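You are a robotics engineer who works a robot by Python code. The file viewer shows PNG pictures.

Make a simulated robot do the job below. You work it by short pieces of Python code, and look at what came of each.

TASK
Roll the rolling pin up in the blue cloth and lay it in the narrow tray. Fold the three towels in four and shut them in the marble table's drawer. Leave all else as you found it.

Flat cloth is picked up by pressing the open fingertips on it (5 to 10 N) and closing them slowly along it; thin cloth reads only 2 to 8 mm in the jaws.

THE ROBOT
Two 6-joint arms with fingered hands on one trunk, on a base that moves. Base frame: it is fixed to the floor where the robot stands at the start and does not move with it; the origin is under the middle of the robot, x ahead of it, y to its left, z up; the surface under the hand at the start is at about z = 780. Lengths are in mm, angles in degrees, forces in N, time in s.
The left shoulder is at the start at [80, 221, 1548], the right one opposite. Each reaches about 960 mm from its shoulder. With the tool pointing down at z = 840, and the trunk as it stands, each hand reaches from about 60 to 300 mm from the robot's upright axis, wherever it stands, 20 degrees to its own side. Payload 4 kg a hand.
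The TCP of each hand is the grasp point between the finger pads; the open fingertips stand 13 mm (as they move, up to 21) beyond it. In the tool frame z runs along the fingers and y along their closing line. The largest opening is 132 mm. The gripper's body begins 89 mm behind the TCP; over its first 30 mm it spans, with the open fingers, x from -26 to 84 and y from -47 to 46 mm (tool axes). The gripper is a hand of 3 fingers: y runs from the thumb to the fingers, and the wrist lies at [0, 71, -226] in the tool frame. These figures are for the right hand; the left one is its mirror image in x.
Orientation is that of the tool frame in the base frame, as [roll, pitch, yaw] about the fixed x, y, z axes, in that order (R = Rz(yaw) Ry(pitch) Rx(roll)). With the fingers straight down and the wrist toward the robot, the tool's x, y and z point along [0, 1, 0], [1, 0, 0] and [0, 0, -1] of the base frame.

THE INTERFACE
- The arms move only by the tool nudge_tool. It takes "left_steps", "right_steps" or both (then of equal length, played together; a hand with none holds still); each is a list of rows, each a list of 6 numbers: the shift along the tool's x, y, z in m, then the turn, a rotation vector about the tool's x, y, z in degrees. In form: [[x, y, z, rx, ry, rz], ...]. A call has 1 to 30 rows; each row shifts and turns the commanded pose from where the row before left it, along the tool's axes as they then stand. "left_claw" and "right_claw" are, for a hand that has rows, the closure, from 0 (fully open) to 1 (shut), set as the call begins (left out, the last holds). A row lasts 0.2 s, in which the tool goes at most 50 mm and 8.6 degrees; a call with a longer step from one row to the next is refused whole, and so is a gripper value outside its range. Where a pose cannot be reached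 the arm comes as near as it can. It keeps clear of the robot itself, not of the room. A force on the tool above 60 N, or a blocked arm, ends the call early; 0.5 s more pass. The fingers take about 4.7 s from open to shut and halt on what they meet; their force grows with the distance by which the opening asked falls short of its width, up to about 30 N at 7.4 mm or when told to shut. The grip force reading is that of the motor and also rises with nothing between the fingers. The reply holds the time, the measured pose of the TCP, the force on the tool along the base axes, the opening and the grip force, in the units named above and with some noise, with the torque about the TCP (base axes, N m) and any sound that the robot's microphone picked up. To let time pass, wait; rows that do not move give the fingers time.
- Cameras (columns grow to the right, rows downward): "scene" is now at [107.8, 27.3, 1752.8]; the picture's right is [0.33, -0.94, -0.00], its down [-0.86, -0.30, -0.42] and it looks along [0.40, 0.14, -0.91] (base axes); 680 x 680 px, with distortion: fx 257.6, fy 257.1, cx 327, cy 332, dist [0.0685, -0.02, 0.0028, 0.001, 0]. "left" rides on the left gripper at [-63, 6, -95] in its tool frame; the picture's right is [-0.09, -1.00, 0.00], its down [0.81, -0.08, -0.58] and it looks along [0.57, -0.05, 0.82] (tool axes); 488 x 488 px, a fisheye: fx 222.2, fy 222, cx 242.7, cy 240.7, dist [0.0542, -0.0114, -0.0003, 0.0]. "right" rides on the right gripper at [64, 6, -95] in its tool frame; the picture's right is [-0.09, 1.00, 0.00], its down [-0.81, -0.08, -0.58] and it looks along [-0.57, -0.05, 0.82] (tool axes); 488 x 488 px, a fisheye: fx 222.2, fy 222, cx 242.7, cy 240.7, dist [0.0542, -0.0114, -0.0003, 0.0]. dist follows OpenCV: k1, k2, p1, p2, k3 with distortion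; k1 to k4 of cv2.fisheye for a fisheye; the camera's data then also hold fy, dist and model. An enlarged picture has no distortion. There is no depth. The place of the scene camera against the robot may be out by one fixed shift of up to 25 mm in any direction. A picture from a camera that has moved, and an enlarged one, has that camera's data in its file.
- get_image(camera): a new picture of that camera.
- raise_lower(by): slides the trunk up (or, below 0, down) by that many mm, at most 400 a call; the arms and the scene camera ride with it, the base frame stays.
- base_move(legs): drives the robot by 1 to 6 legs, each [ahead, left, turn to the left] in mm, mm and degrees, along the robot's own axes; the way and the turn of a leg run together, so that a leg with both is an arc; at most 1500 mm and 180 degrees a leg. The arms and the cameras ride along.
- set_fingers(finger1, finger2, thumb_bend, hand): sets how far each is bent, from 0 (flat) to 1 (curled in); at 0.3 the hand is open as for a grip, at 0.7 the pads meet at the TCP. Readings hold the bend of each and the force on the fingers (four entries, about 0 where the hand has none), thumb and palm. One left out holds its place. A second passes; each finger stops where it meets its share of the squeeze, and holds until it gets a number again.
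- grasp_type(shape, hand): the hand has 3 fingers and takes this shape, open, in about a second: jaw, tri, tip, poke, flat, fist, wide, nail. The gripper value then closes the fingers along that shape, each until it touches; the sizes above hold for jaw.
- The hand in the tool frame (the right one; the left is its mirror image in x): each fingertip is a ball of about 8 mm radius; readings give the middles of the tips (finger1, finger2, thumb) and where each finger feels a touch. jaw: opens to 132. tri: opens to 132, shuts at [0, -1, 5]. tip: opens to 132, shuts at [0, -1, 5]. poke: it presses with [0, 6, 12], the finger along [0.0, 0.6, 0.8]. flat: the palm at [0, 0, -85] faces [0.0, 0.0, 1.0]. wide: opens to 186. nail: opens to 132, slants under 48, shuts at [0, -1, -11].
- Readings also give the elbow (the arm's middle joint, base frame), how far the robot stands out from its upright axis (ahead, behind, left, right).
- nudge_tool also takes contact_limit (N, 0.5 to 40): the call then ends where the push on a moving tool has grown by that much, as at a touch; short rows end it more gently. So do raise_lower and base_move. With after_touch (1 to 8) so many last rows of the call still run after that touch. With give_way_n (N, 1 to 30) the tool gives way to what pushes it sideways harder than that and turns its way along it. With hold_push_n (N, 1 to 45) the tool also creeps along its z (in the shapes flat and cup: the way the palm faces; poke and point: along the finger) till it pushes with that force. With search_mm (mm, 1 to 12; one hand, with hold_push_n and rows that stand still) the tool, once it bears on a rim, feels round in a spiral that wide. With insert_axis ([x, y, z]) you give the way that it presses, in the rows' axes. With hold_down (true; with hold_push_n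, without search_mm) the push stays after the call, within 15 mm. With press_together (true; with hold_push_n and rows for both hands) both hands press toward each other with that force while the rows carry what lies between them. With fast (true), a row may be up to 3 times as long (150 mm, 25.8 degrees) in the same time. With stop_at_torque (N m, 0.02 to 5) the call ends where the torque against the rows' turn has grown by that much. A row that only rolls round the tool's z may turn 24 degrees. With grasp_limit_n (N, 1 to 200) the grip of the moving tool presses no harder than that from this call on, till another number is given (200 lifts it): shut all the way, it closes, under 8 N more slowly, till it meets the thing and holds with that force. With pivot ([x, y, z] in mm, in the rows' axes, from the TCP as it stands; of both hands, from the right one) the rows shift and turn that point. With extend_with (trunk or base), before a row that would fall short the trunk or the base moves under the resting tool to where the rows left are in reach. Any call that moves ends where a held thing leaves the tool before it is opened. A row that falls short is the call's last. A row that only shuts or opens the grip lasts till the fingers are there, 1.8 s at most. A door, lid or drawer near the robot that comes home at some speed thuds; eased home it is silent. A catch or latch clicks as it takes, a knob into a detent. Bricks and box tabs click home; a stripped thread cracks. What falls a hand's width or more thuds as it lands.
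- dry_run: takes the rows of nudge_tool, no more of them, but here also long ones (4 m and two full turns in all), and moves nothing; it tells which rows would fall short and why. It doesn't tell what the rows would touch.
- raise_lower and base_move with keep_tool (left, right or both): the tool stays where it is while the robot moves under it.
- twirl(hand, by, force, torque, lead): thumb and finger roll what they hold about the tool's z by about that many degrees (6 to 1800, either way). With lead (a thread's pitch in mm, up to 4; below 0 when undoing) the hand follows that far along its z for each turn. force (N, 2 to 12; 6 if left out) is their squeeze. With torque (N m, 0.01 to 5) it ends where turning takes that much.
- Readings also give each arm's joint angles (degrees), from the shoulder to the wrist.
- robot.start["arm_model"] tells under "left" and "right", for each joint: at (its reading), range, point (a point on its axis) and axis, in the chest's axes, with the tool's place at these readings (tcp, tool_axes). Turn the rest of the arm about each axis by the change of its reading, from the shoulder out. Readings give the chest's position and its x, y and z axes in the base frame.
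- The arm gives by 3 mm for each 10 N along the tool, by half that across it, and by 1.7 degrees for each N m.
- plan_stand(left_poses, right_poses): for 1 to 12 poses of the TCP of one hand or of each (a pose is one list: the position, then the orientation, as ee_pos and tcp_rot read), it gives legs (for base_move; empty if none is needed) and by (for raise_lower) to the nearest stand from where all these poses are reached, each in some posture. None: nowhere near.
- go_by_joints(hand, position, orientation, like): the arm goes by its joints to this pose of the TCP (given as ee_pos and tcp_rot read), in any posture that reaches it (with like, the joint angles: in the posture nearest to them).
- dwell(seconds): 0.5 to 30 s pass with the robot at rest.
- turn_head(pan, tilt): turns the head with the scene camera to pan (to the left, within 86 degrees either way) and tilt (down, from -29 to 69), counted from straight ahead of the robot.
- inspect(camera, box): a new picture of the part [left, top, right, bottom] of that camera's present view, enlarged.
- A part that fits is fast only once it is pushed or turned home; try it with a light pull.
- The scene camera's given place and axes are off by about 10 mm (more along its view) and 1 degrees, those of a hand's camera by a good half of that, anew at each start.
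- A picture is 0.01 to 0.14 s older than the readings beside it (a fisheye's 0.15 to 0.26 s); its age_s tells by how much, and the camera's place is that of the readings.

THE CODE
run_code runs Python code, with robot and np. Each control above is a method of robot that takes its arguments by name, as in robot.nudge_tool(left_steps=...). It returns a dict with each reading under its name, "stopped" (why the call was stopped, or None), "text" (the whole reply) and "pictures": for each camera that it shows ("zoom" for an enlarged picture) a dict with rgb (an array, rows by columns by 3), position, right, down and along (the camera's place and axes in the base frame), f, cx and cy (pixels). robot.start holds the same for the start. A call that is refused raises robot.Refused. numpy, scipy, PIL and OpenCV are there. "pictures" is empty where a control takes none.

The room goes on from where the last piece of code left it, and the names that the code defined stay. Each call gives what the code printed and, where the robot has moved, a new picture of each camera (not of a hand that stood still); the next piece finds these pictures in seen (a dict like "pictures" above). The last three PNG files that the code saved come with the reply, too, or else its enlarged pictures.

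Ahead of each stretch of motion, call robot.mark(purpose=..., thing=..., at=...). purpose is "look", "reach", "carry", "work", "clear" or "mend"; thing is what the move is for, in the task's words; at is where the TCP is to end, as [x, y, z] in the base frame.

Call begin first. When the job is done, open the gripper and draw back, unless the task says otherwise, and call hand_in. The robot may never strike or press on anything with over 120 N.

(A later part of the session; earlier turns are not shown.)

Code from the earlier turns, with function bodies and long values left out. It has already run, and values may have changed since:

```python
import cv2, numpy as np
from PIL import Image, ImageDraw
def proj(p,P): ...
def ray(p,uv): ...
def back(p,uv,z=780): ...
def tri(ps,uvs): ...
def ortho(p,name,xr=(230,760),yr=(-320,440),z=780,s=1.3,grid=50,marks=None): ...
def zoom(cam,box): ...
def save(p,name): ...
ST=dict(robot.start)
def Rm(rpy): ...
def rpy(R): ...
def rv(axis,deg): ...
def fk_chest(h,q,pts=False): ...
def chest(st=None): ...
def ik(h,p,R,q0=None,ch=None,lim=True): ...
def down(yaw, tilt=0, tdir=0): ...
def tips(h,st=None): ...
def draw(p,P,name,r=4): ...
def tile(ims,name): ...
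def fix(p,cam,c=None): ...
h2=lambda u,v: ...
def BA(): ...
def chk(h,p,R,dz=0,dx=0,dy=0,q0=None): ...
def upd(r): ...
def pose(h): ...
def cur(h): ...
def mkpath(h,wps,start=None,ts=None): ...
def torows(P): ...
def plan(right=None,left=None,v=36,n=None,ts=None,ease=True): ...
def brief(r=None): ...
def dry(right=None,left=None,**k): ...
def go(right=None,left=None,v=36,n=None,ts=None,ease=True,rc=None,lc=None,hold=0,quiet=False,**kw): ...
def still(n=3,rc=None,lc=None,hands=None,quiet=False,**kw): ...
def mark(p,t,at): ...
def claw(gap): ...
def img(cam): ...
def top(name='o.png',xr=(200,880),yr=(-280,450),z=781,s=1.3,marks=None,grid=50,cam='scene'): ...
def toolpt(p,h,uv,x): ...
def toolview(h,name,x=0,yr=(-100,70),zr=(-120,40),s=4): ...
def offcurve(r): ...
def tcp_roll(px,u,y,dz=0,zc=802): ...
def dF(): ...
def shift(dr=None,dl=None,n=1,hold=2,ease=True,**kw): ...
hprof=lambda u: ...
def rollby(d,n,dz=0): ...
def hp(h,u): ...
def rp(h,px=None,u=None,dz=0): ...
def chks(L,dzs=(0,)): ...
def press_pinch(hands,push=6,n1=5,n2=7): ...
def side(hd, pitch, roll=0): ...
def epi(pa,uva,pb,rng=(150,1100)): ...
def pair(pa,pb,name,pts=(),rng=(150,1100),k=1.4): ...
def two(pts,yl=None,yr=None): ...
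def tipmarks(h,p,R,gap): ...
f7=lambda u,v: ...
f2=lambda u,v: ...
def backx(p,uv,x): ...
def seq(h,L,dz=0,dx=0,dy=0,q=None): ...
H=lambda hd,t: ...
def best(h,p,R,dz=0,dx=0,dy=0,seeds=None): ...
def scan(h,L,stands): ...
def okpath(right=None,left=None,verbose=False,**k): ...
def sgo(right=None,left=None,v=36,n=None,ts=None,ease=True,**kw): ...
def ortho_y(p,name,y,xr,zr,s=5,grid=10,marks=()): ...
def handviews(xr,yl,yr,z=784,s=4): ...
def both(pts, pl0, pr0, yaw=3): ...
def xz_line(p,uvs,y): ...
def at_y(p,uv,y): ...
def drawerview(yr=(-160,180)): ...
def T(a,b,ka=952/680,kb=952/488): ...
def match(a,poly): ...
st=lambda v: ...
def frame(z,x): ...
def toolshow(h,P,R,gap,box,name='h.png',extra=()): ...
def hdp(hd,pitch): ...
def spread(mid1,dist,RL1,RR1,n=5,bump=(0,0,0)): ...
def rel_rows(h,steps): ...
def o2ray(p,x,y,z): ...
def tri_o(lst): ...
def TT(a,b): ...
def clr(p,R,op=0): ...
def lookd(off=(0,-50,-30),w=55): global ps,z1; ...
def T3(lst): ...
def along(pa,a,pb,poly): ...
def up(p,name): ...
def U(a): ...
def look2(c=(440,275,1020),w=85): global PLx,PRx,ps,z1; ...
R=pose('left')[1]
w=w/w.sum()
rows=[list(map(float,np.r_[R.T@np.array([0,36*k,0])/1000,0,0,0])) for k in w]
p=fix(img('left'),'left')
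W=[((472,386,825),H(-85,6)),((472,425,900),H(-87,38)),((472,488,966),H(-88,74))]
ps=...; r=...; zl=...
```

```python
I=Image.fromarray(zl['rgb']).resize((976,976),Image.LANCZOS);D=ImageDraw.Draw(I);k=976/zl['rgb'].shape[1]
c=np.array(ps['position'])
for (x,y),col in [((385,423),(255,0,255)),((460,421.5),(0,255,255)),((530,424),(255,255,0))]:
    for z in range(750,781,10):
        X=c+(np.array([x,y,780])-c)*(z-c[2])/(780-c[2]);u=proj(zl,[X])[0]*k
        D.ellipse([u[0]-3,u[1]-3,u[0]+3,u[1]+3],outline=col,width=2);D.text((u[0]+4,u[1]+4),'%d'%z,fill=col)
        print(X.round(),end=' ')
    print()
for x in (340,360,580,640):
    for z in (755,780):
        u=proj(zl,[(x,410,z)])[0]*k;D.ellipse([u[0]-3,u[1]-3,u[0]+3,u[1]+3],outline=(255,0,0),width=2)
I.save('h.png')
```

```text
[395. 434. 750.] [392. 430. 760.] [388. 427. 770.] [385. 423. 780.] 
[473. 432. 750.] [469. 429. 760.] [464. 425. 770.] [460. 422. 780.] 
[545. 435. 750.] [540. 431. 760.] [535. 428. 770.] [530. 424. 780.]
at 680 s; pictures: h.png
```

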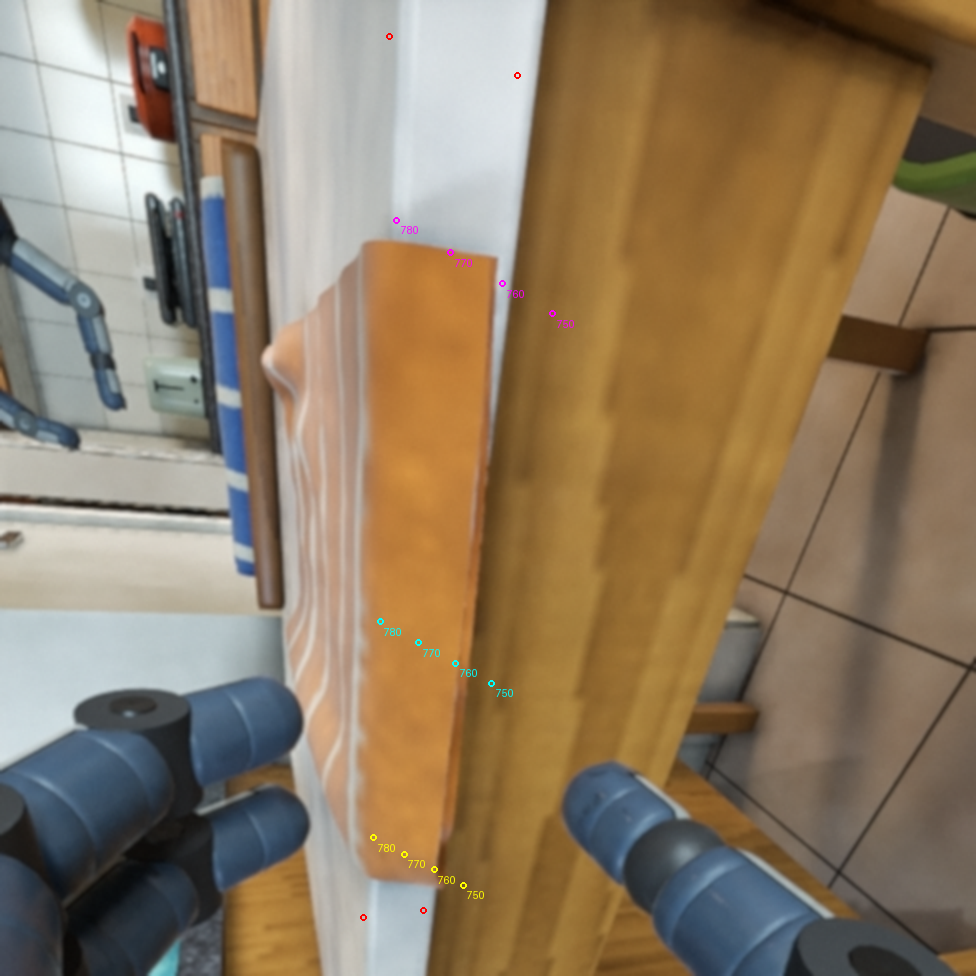

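```python
mark('reach','orange towel',[472,426,786])
RG=H(-88,74)
r=sgo(left=[((472,450,774),RG),((472,413.5,774),RG)],v=18)
print(tips('left'))
r=sgo(left=[((472,416,783),RG),((472,419,797),RG)],v=6,lc=claw(40),hold=1)
print(tips('left'))
zl=fix(zoom('left',[150,100,370,320]),'left');up(zl,'h.png')
top('o.png',xr=(360,600),yr=(330,520),z=780,s=4,grid=20,marks=[tuple(t[:2]) for t in tips('left')])
```

```text
R [449.0, -50.0, 926.9] [126.2, 0.1, 99.8] F [0.6, -1.8, 3.0] gap 30.8 ff 0.0 q [-9, -20, 130, 0, -96, 0]
L [471.9, 412.9, 774.9] [106.3, 0.0, 1.8] F [0.3, 0.2, 1.3] gap 49.7 ff 0.1 q [36, 22, 46, 28, -89, -130]
t 682.0 base [-7.5, 110.2, -0.2] chest z 1401.3 ["left joints allow a turn about the tool's z of: [40.0, -30.0]"]
[[459.8 397.7 805. ]
 [484.6 398.1 805.1]
 [471.6 418.9 739.4]]
R [449.0, -50.0, 926.8] [126.2, 0.1, 99.8] F [0.4, -2.2, 2.7] gap 30.8 ff 0.0 q [-9, -20, 130, 0, -96, 0]
L [472.1, 419.7, 796.1] [105.8, -0.1, 2.3] F [0.7, -0.4, 0.9] gap 38.8 ff 0.0 q [37, 21, 52, 28, -93, -128]
t 683.6 base [-7.5, 110.1, -0.2] chest z 1401.3 ["left joints allow a turn about the tool's z of: [40.0, -40.0]"]
[[461.2 405.6 821.5]
 [484.3 408.  820.8]
 [471.8 424.  767. ]]
at 684 s; pictures: scene, left, h.png, o.png
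```

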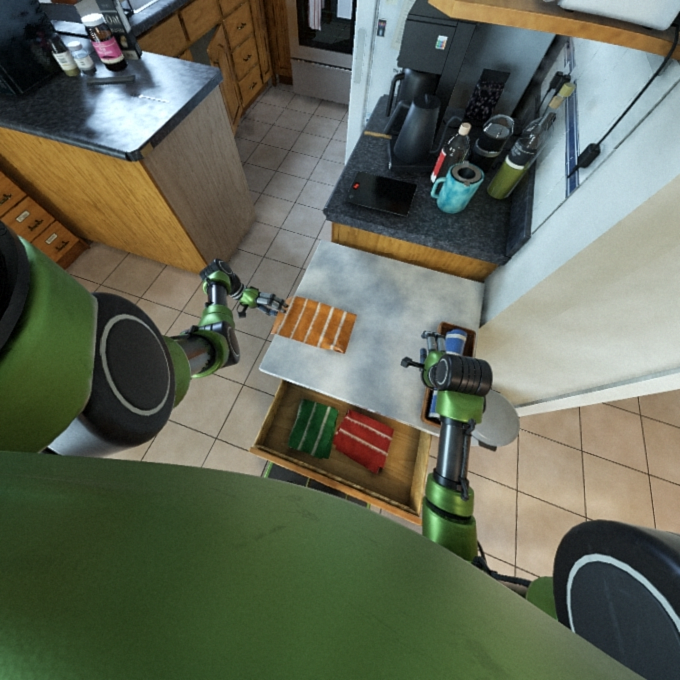

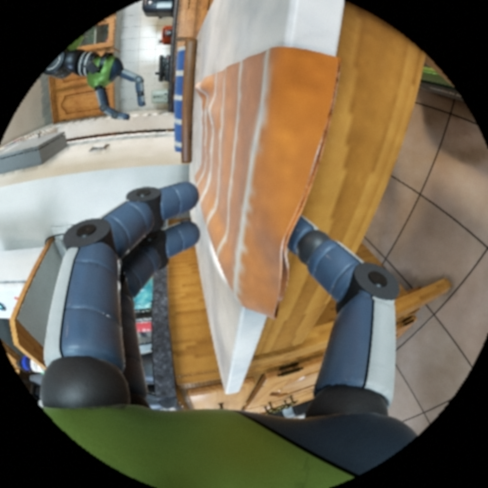

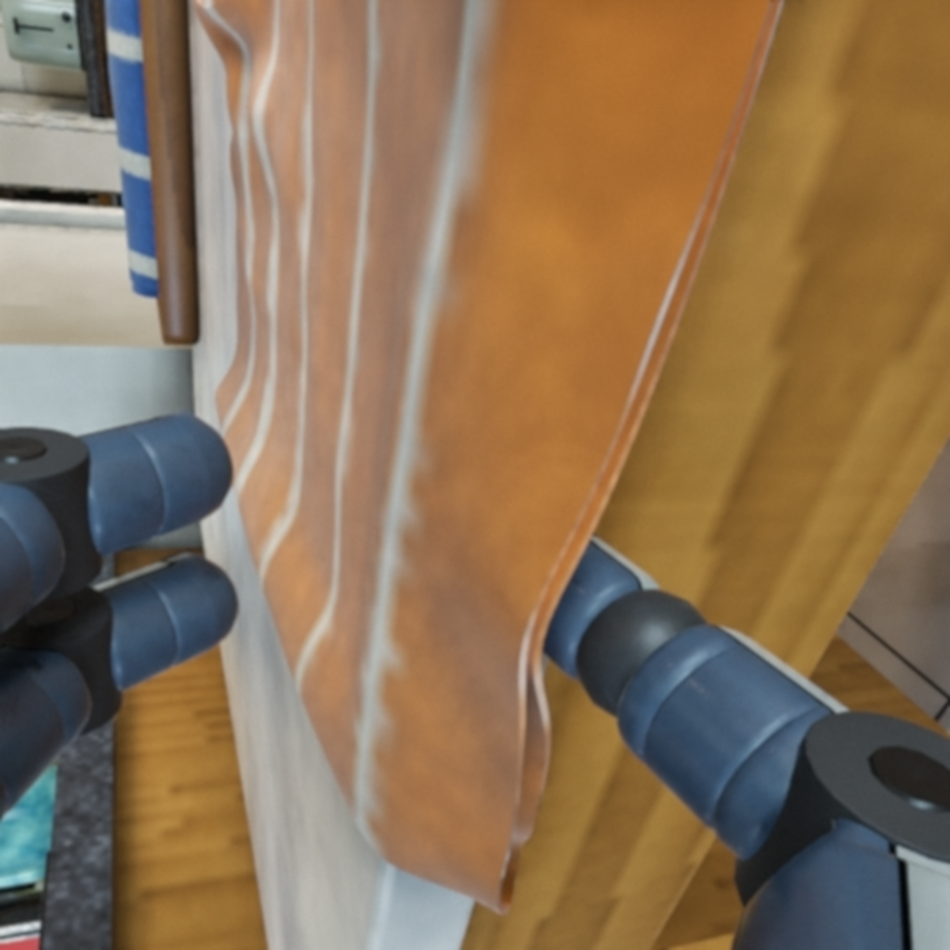

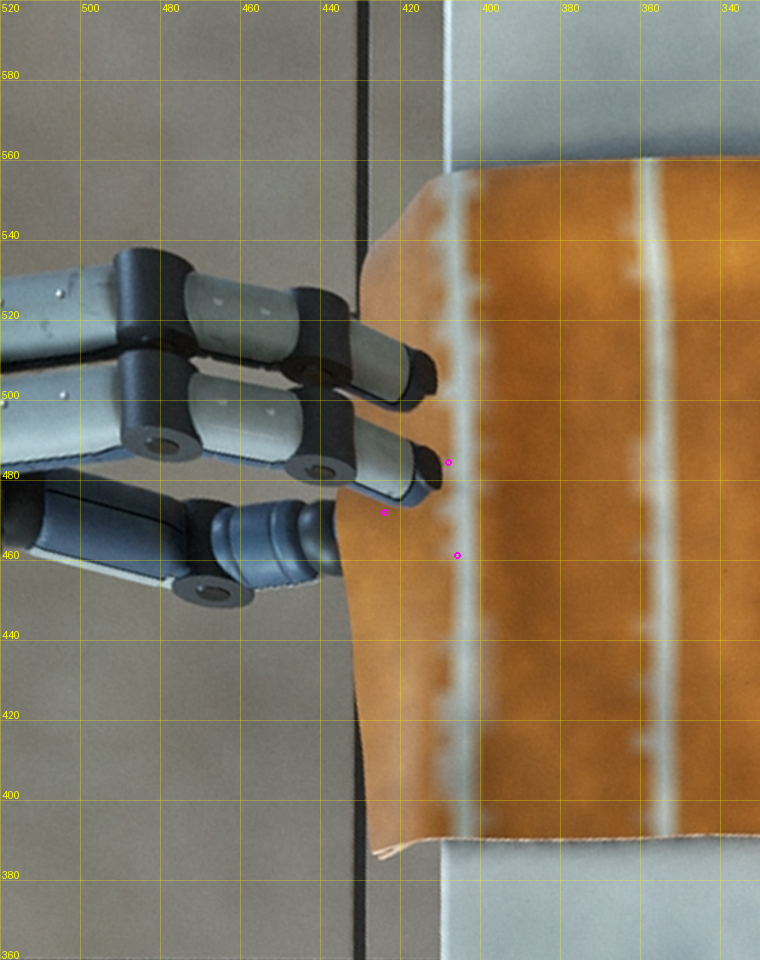

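```python
rows=rel_rows('left',[[0,0,0]]+[[0,.8,-1.4]]*7+[[0,0,0]]*3)
r=upd(robot.nudge_tool(left_steps=rows,left_claw=1.0,grasp_limit_n=12));brief(r);print(tips('left'),ST['left_fingertips'])
zl=fix(zoom('left',[150,100,370,320]),'left');up(zl,'h.png')
top('o.png',xr=(360,600),yr=(140,480),z=783,s=3,grid=20,marks=[tuple(t[:2]) for t in tips('left')])
```

```text
R [449.0, -49.9, 926.9] [126.2, 0.1, 99.8] F [0.5, -1.9, 2.6] gap 30.8 ff 0.0 q [-9, -20, 130, 0, -96, 0]
L [471.7, 426.0, 787.6] [105.7, -0.1, 2.3] F [1.0, 1.7, 4.0] gap 0.0 ff 11.2 q [37, 23, 47, 28, -91, -130]
t 687.1 base [-7.5, 110.1, -0.2] chest z 1401.3 ["left joints allow a turn about the tool's z of: [40.0, -30.0]"]
[[459.8 418.9 788.8]
 [483.6 419.7 789.4]
 [472.5 423.3 776.7]] [[-12.2, 3.0, 6.0], [11.6, 3.5, 6.0], [0.7, -9.7, 5.6]]
at 687 s; pictures: scene, left, h.png, o.png
```

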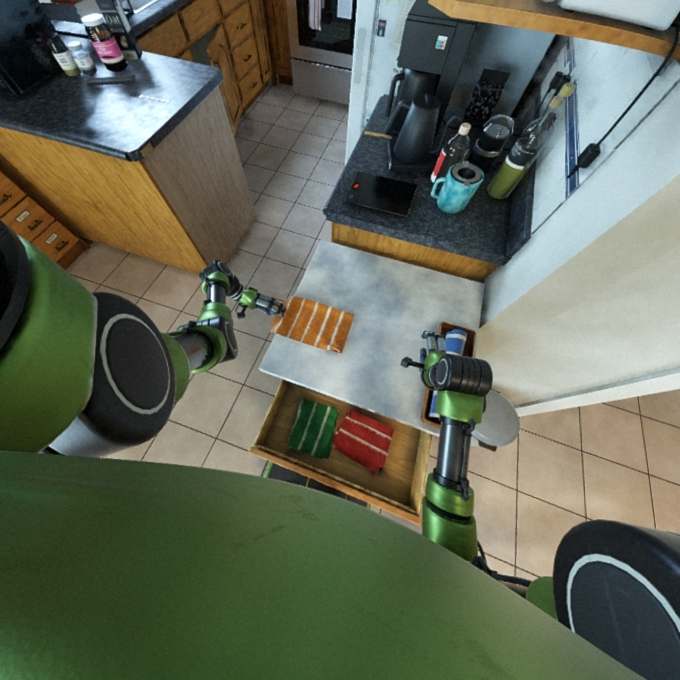

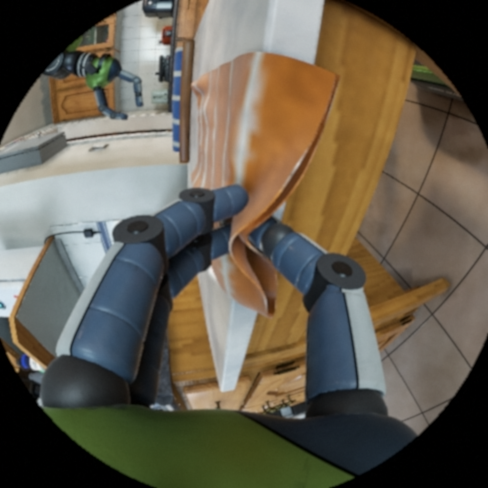

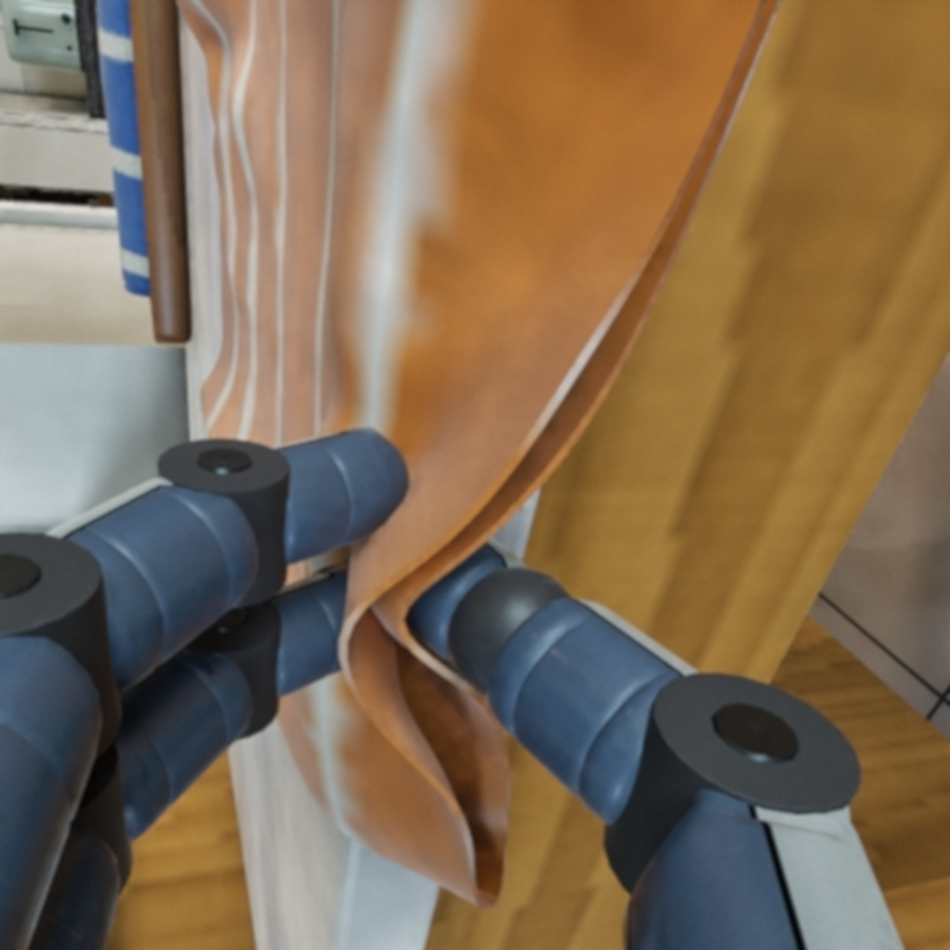

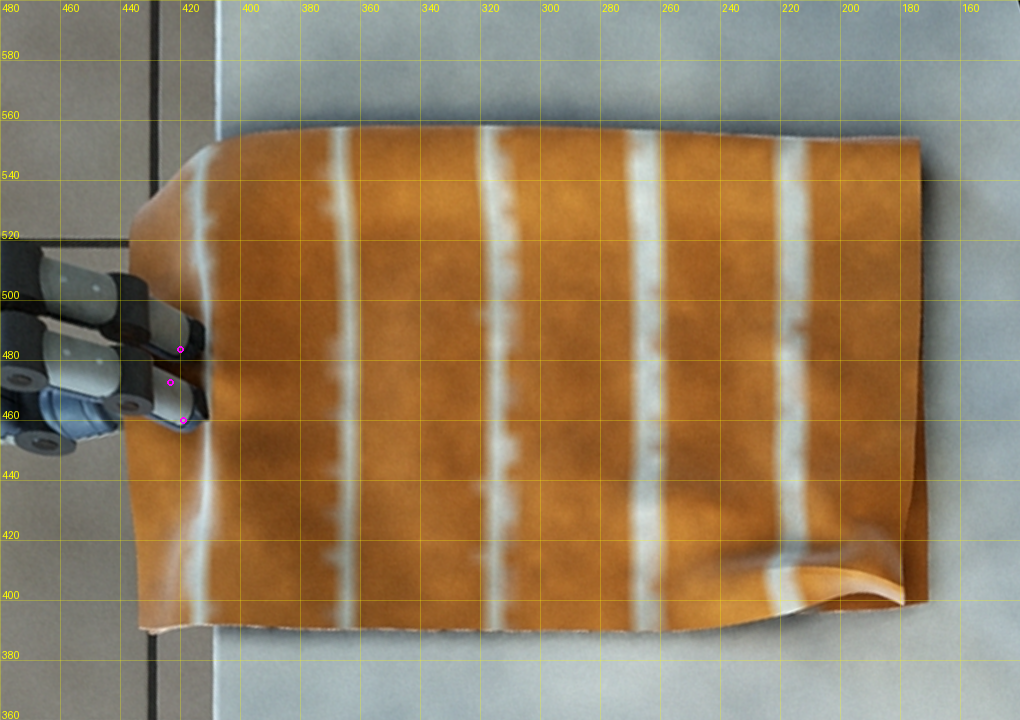

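```python
mark('work','orange towel',[474,199,810])
W=[((472,410,816),H(-88,68)),((472,368,850),H(-88,55)),((473,315,868),H(-88,41)),((474,262,860),H(-88,28)),((474,222,836),H(-88,17))]
r=sgo(left=W,v=18,hold=1)
zl=fix(img('left'),'left');up(zl,'h.png')
top('o.png',xr=(360,600),yr=(140,400),z=783,s=3.5,grid=20,marks=[tuple(t[:2]) for t in tips('left')])
```

```text
R [449.0, -50.9, 926.7] [126.2, 0.0, 99.8] F [0.5, -2.0, 2.8] gap 30.8 ff 0.1 q [-9, -20, 130, 0, -96, 0]
L [474.2, 220.8, 834.9] [163.0, -0.2, 2.0] F [-0.1, 0.7, 0.7] gap 0.0 ff 11.9 q [-15, 5, 98, -23, -108, -79]
t 691.5 base [-7.5, 110.1, -0.2] chest z 1401.3 ["left joints allow a turn about the tool's z of: [90.0, -10.0]"]
at 692 s; pictures: scene, left, h.png, o.png
```

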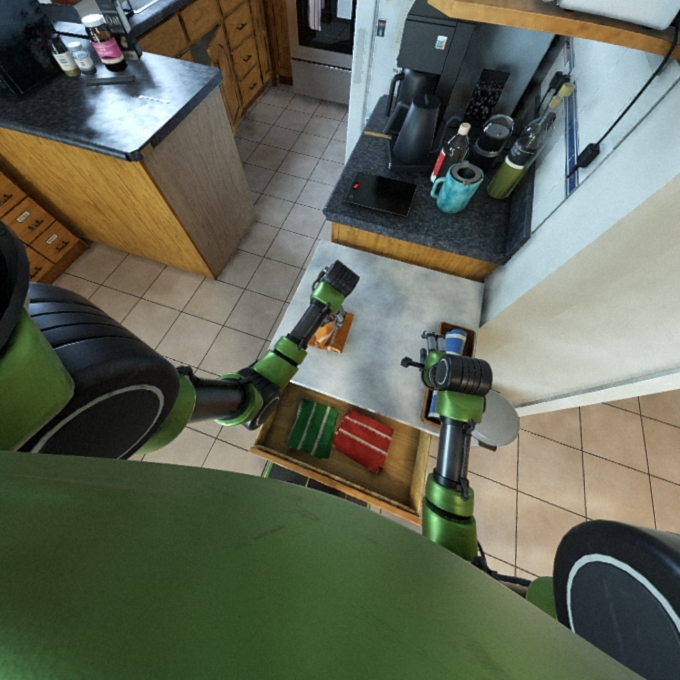

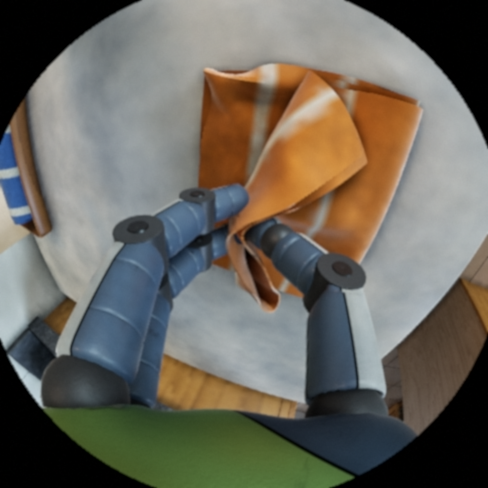

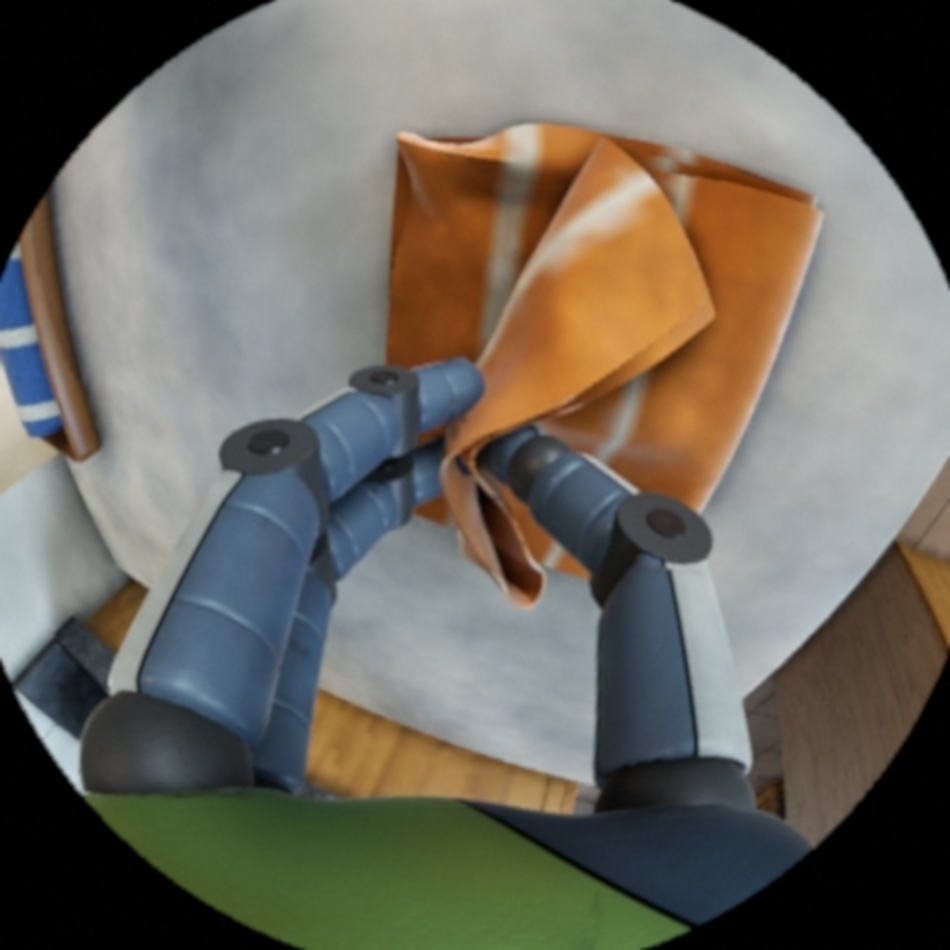

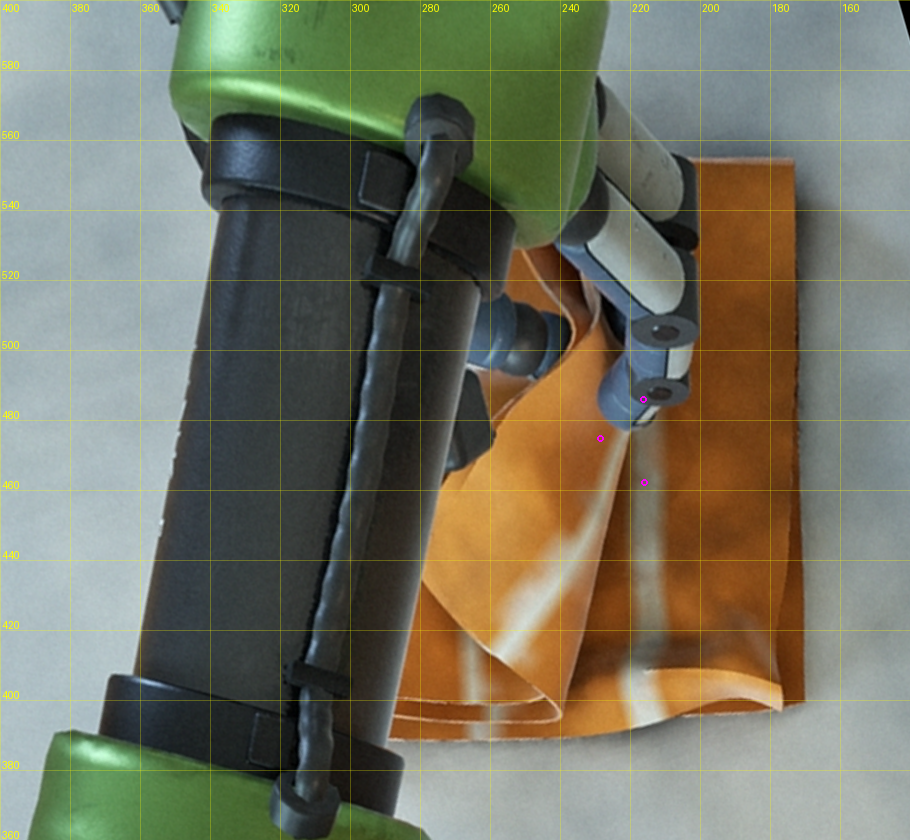

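```python
L={'%d'%t:((474,197,806),H(-88,t)) for t in (5,-10,-20,-30,-45)}
L.update({'f%d'%t:((474,197,806),rv([0,1,0],-15)@H(-88,t)) for t in (-20,-35)})
scan('left',L,[(0,0,0),(60,0,0),(120,0,0)])
```

```text
stand dz,dx,dy (0, 0, 0)
   5      [ -24.    9.   87.  -33. -110.  -72.] 0
   -10    [ -30.   14.   77.  -45. -115.  -69.] 0
   -20    [ -33.   18.   67.  -52. -115.  -66.] 15
   -30    [ -35.   25.   50.  -57. -115.  -61.] 28
   -45    [ -39.   47.    2.  -56. -115.  -39.] 5
   f-20   [ -37.   11.   76.  -56. -115.  -54.] 0
   f-35   [ -39.   20.   54.  -63. -115.  -47.] 35
stand dz,dx,dy (60, 0, 0)
   5      [ -24.   10.   75.  -32. -101.  -66.] 0
   -10    [ -30.   16.   64.  -42. -107.  -60.] 0
   -20    [ -34.   22.   52.  -48. -110.  -56.] 0
   -30    [ -37.   31.   31.  -52. -111.  -48.] 0
   -45    [ -40.   39.   12.  -56. -113.  -39.] 33
   f-20   [ -37.   14.   62.  -52. -108.  -44.] 0
   f-35   [ -40.   28.   32.  -55. -113.  -32.] 0
stand dz,dx,dy (120, 0, 0)
   5      [-24.  13.  61. -31. -91. -60.] 0
   -10    [-30.  22.  45. -41. -97. -51.] 0
   -20    [-34.  37.  12. -45. -93. -38.] 0
   -30    [-36.  37.  12. -48. -99. -36.] 26
   -45    [ -40.   35.   12.  -54. -108.  -36.] 68
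   f-20   [-37.  21.  41. -49. -99. -33.] 0
   f-35   [ -40.   34.   12.  -51. -102.  -20.] 27
at 692 s; pictures: none, as the robot has not moved
```

```python
r=sgo(left=[((474,207,818),H(-88,6)),((474,202,805),H(-88,-7))],v=10,hold=1)
p=fix(img('left'),'left')
ortho(p,'o.png',xr=(370,580),yr=(150,350),z=787,s=4.5,grid=20,marks=[tuple(t[:2]) for t in tips('left')])
up(p,'h.png')
```

```text
R [448.9, -51.1, 926.6] [126.2, 0.0, 99.8] F [0.5, -2.1, 2.7] gap 30.8 ff 0.0 q [-9, -20, 130, 0, -96, 0]
L [473.3, 200.7, 805.3] [-173.1, 0.1, 2.0] F [0.2, -0.1, 3.3] gap 0.0 ff 11.9 q [-29, 12, 80, -43, -114, -70]
t 695.2 base [-7.5, 110.1, -0.2] chest z 1401.3 ["left joints allow a turn about the tool's z of: [100.0, 0.0]"]
at 696 s; pictures: scene, left, o.png, h.png
```

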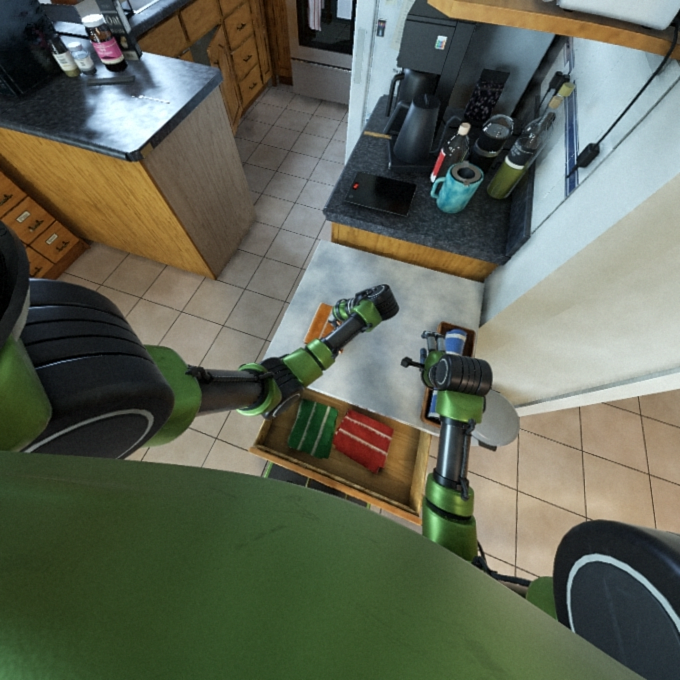

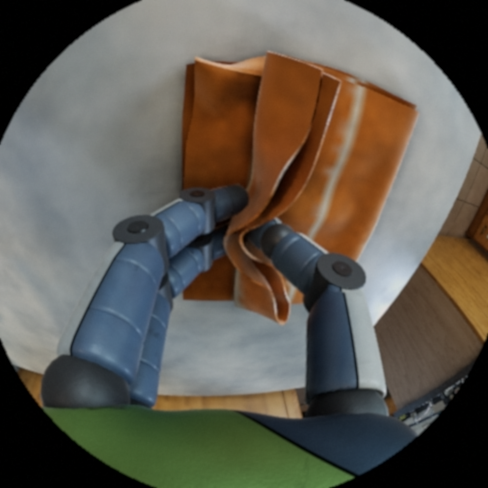

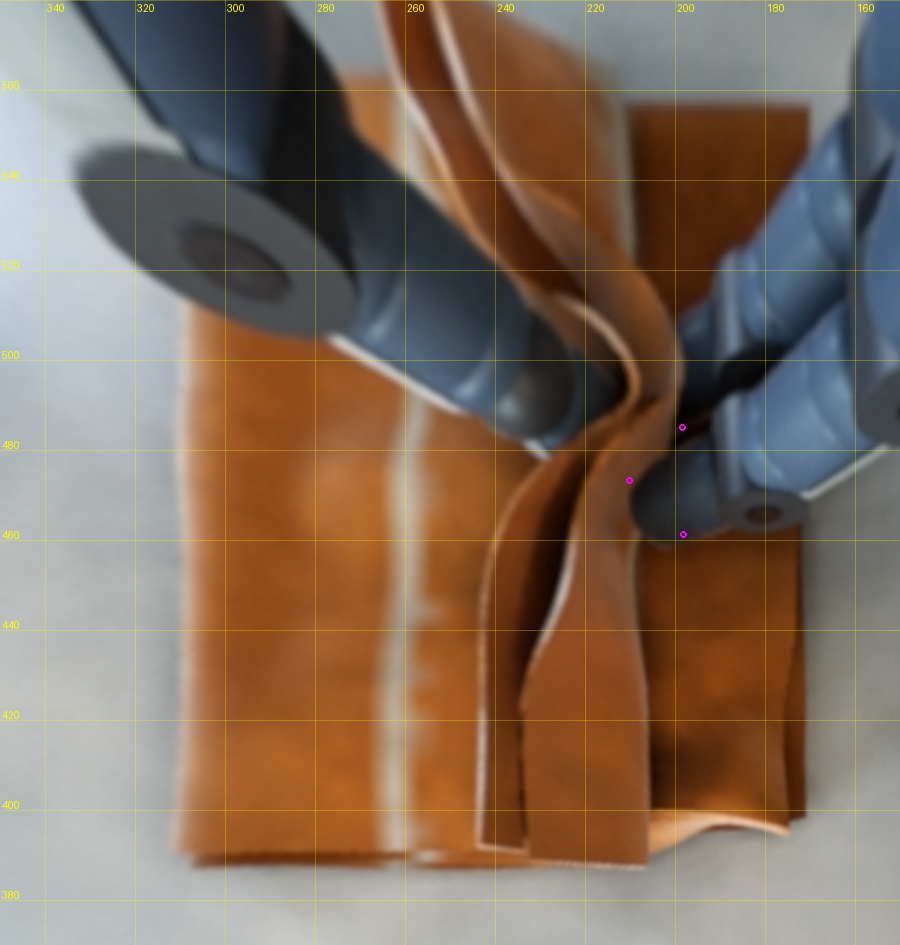

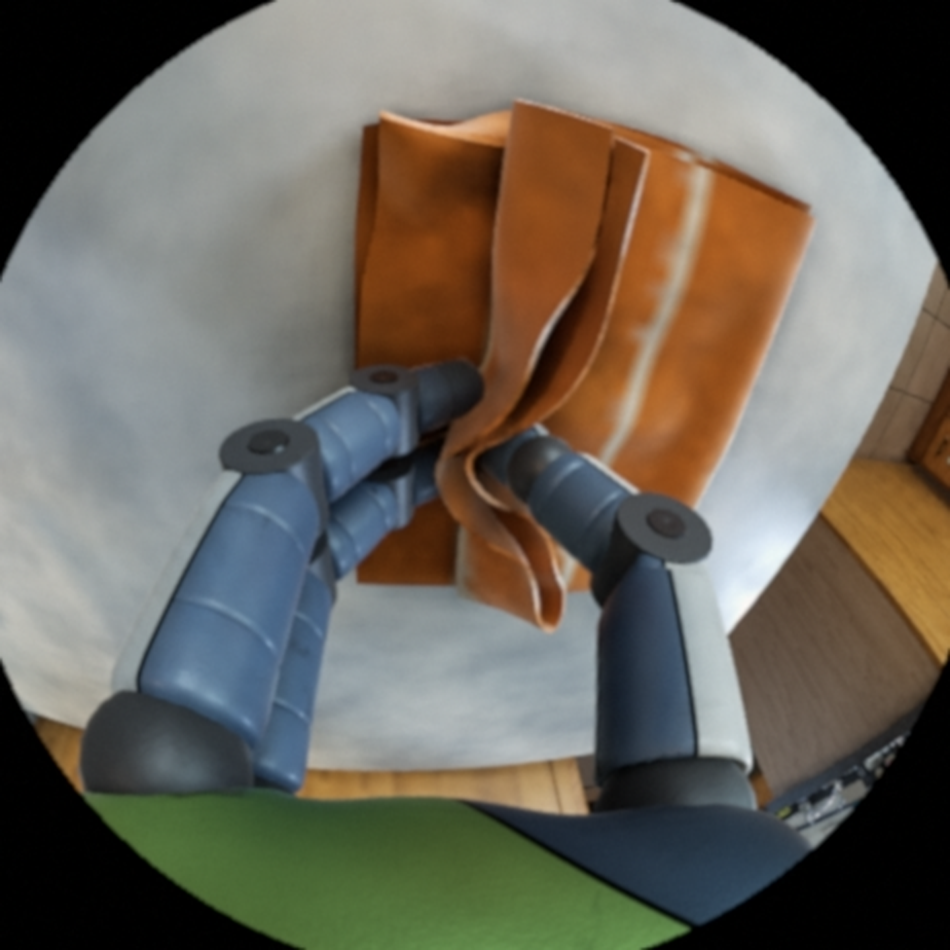

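```python
mark('work','orange towel',[473,138,808])
W=[((473.3,200,805.5),H(-88,-6)),((473,174,806),H(-88,4)),((473,138,808),H(-88,8))]
r=sgo(left=W,ts=[.12,.62,1.],n=17,ease=False,lc=claw(50),hold=1)
print(tips('left'))
p=fix(img('left'),'left')
ortho(p,'o.png',xr=(370,580),yr=(130,330),z=787,s=4.5,grid=20,marks=[tuple(t[:2]) for t in tips('left')])
up(p,'h.png')
```

```text
R [449.0, -51.1, 926.6] [126.2, 0.0, 99.8] F [0.7, -2.1, 2.6] gap 30.8 ff 0.2 q [-9, -20, 130, 0, -96, 0]
L [473.5, 139.6, 807.4] [172.2, 0.0, 2.0] F [0.3, 0.1, 1.4] gap 49.3 ff 0.1 q [-30, 12, 84, -29, -111, -66]
t 700.5 base [-7.5, 110.1, -0.2] chest z 1401.3 ["left joints allow a turn about the tool's z of: [100.0, 0.0]"]
[[463.1 106.6 807.6]
 [487.1 106.4 806.4]
 [472.  173.  799.4]]
at 701 s; pictures: scene, left, o.png, h.png
```

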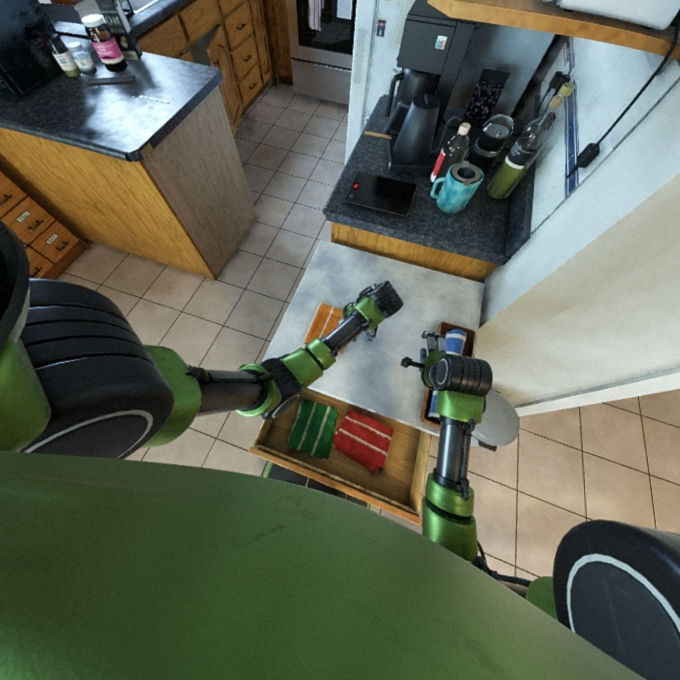

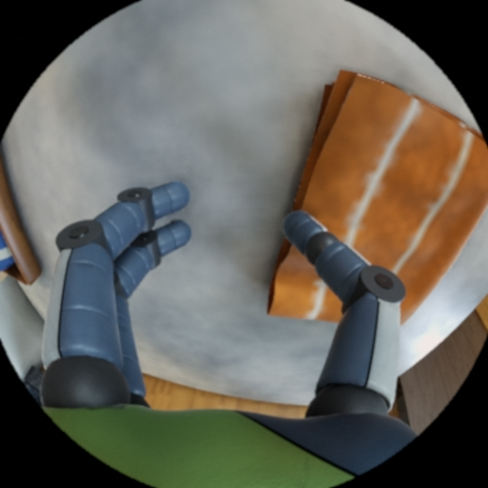

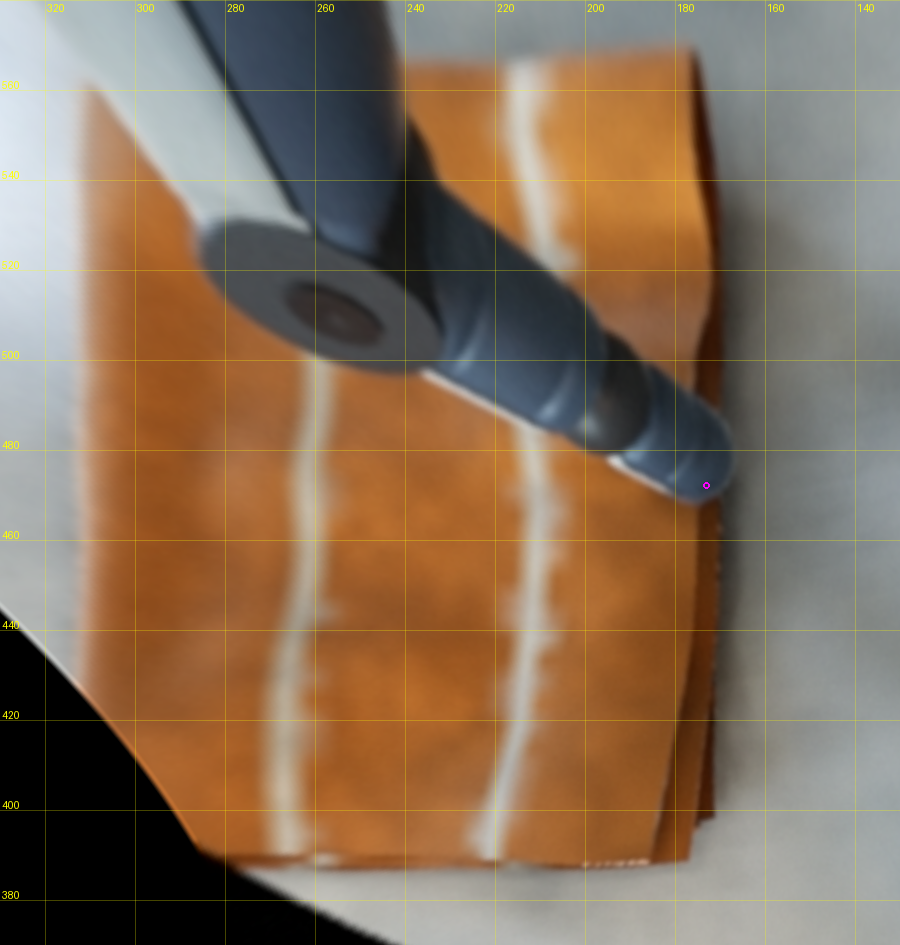

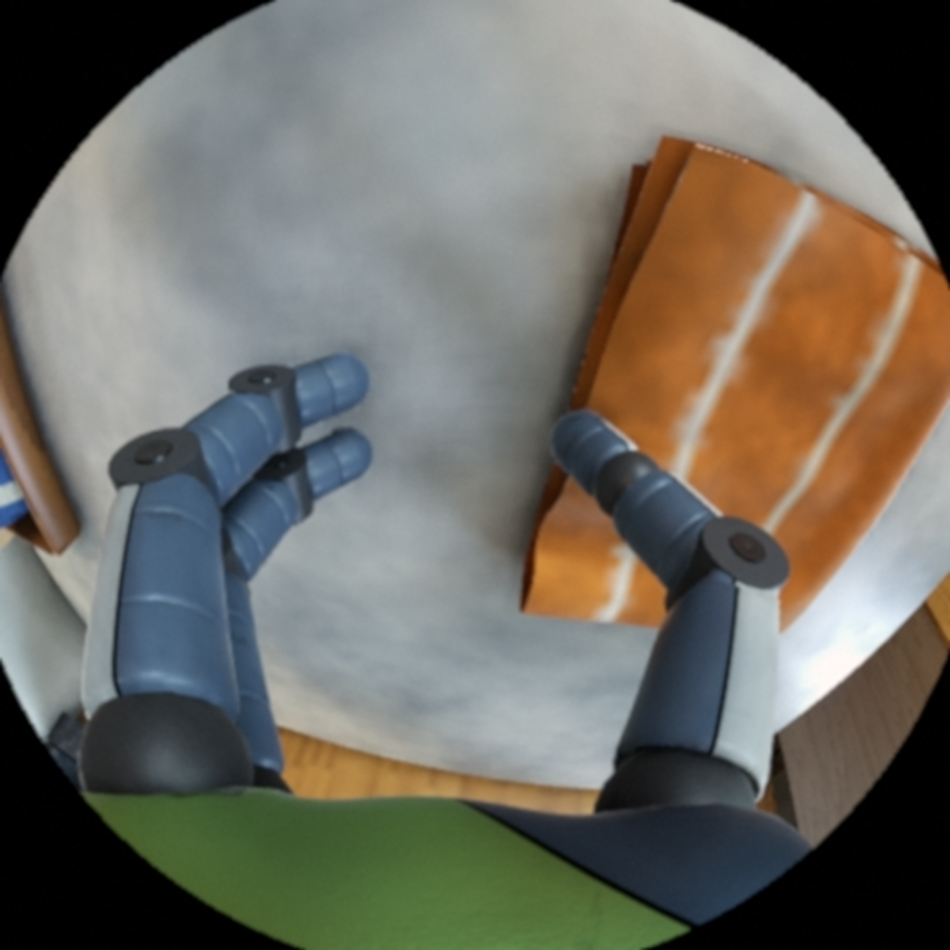

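```python
mark('reach','orange towel',[473,248,806])
r=sgo(left=[((473,150,828),H(-88,10)),((473,215,834),H(-87,8)),((473,248,810),H(-87,1))],v=20,lc=claw(24),hold=1)
if r:
    mark('work','orange towel',[473,384,797])
    r=shift(dl=(0,0,-16),n=6,hold=0,ease=False,contact_limit=3);print(tips('left'),ST['left_wrist_force'])
    if okpath(left=[(pose('left')[0]+[0,136,0],pose('left')[1])]):
        R=pose('left')[1];w=np.array([0,.3,.7]+[1]*9+[.7,.3]);w=w/w.sum()
        rows=[list(map(float,np.r_[R.T@np.array([0,136*k,0])/1000,0,0,0])) for k in w]
        r=upd(robot.nudge_tool(left_steps=rows,hold_push_n=3.5));brief(r);print(tips('left'))
    p=fix(img('left'),'left')
    ortho(p,'o.png',xr=(370,580),yr=(280,480),z=786,s=4.5,grid=20,marks=[tuple(t[:2]) for t in tips('left')])
```

```text
R [449.1, -50.9, 926.6] [126.2, 0.0, 99.8] F [0.7, -2.2, 3.0] gap 30.8 ff 0.0 q [-9, -20, 130, 0, -96, 0]
L [472.7, 248.3, 810.3] [178.8, 0.2, 2.8] F [0.2, -0.3, 1.1] gap 24.5 ff 0.0 q [-20, 7, 90, -38, -110, -76]
t 702.8 base [-7.5, 110.1, -0.2] chest z 1401.3 ["left joints allow a turn about the tool's z of: [90.0, -10.0]"]
STOPPED stopped in row 6 (left hand): the force on the tool changed by as much as was asked; the commanded pose now lies on the row's line, as far along as the tool got
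[[461.5 227.5 792.7]
 [485.3 228.2 792.7]
 [471.6 268.9 793.4]] [-0.3, 0.7, 2.2]
R [449.0, -50.7, 926.7] [126.2, 0.0, 99.8] F [0.7, -2.2, 2.9] gap 30.8 ff 0.0 q [-9, -20, 130, 0, -96, 0]
L [471.9, 384.1, 797.8] [179.0, 0.2, 2.8] F [0.0, -0.3, 3.3] gap 24.1 ff 0.1 q [-2, 3, 93, -39, -97, -90]
t 708.1 base [-7.5, 110.1, -0.2] chest z 1401.3 ["left joints allow a turn about the tool's z of: [70.0, -30.0]"]
[[460.6 363.5 792.8]
 [484.4 364.2 792.7]
 [470.8 404.9 793.5]]
at 708 s; pictures: scene, left, o.png
```

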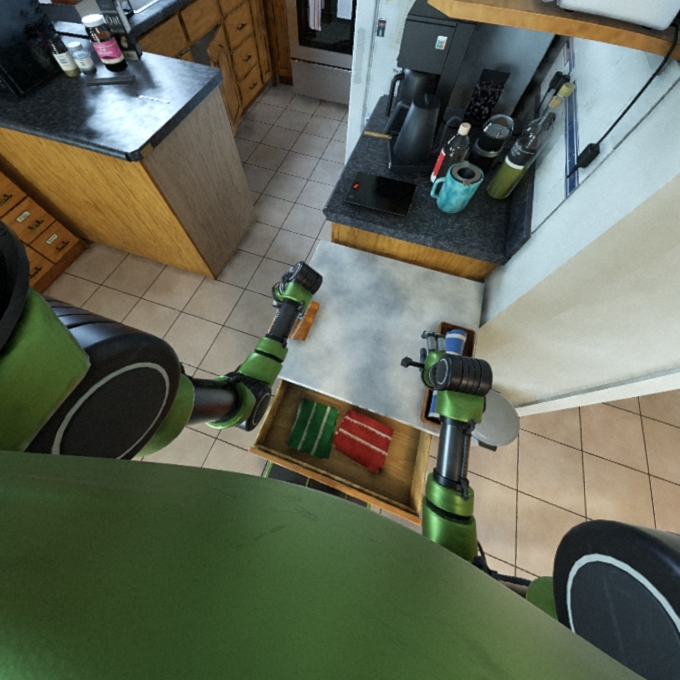

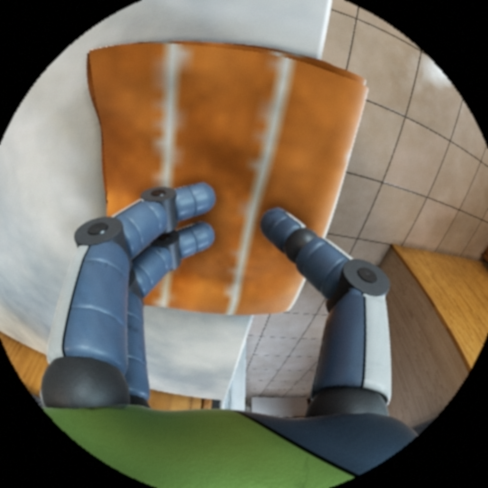

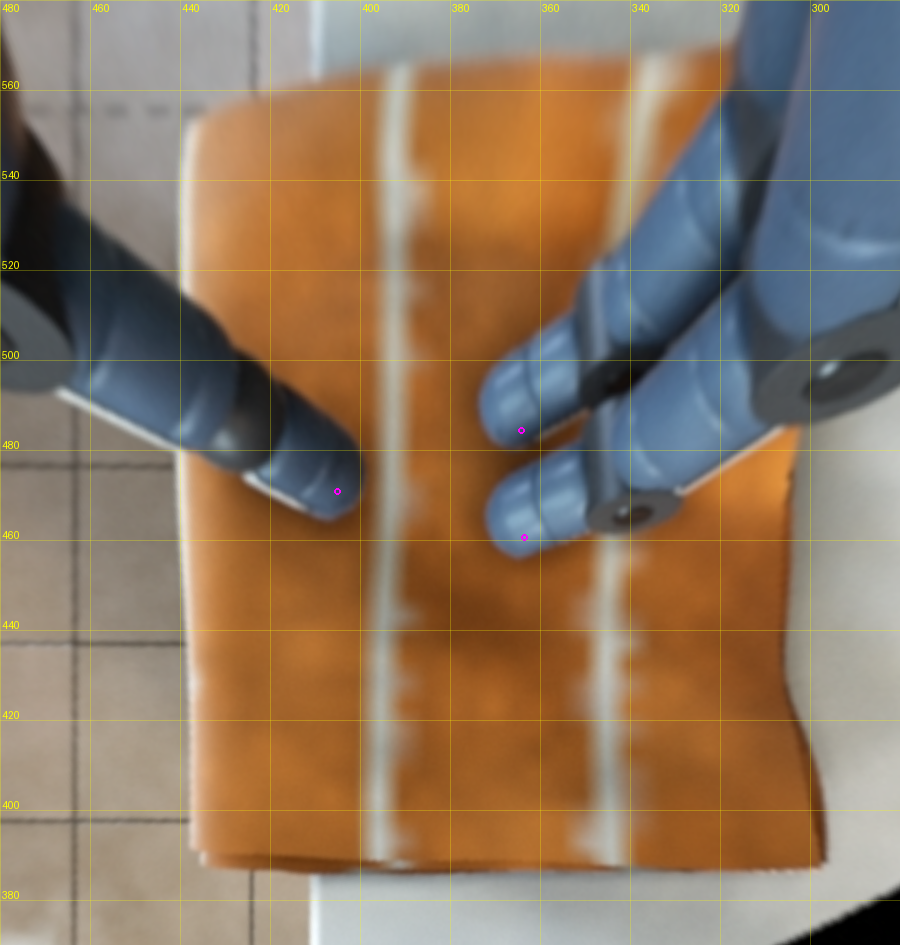

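```python
mark('reach','orange towel',[472,484,783])
W=[((472,388,826),H(-87,8)),((472,440,842),H(-88,40)),((472,482,810),H(-88,66)),((472,484,783),H(-88,74))]
r=sgo(left=W,lc=claw(46),v=30)
if r:
    ps=fix(img('scene'),'scene')
    top('o.png',xr=(350,610),yr=(270,530),z=780,s=3.4,grid=20,marks=[tuple(t[:2]) for t in tips('left')])
    zl=fix(zoom('left',[130,40,370,280]),'left')
    I=Image.fromarray(zl['rgb']).resize((976,976),Image.LANCZOS);D=ImageDraw.Draw(I);k=976/zl['rgb'].shape[1]
    for y,col in((435,(255,0,255)),(445,(0,255,255))):
        for z in range(750,791,10):
            u=proj(zl,[(472,y,z)])[0]*k;D.ellipse([u[0]-3,u[1]-3,u[0]+3,u[1]+3],outline=col,width=2);D.text((u[0]+4,u[1]+4),'%d'%z,fill=col)
    I.save('h.png')
```

```text
R [448.9, -49.8, 926.8] [126.2, 0.1, 99.8] F [0.5, -2.3, 2.8] gap 30.8 ff 0.0 q [-9, -20, 130, 0, -96, 0]
L [472.1, 483.5, 781.0] [106.1, 0.0, 2.2] F [0.6, 0.2, 1.5] gap 47.9 ff 0.0 q [42, 36, 24, 26, -84, -138]
t 712.7 base [-7.5, 110.1, -0.2] chest z 1401.3 ["left joints allow a turn about the tool's z of: [30.0, 0.0]"]
at 713 s; pictures: scene, left, o.png, h.png
```

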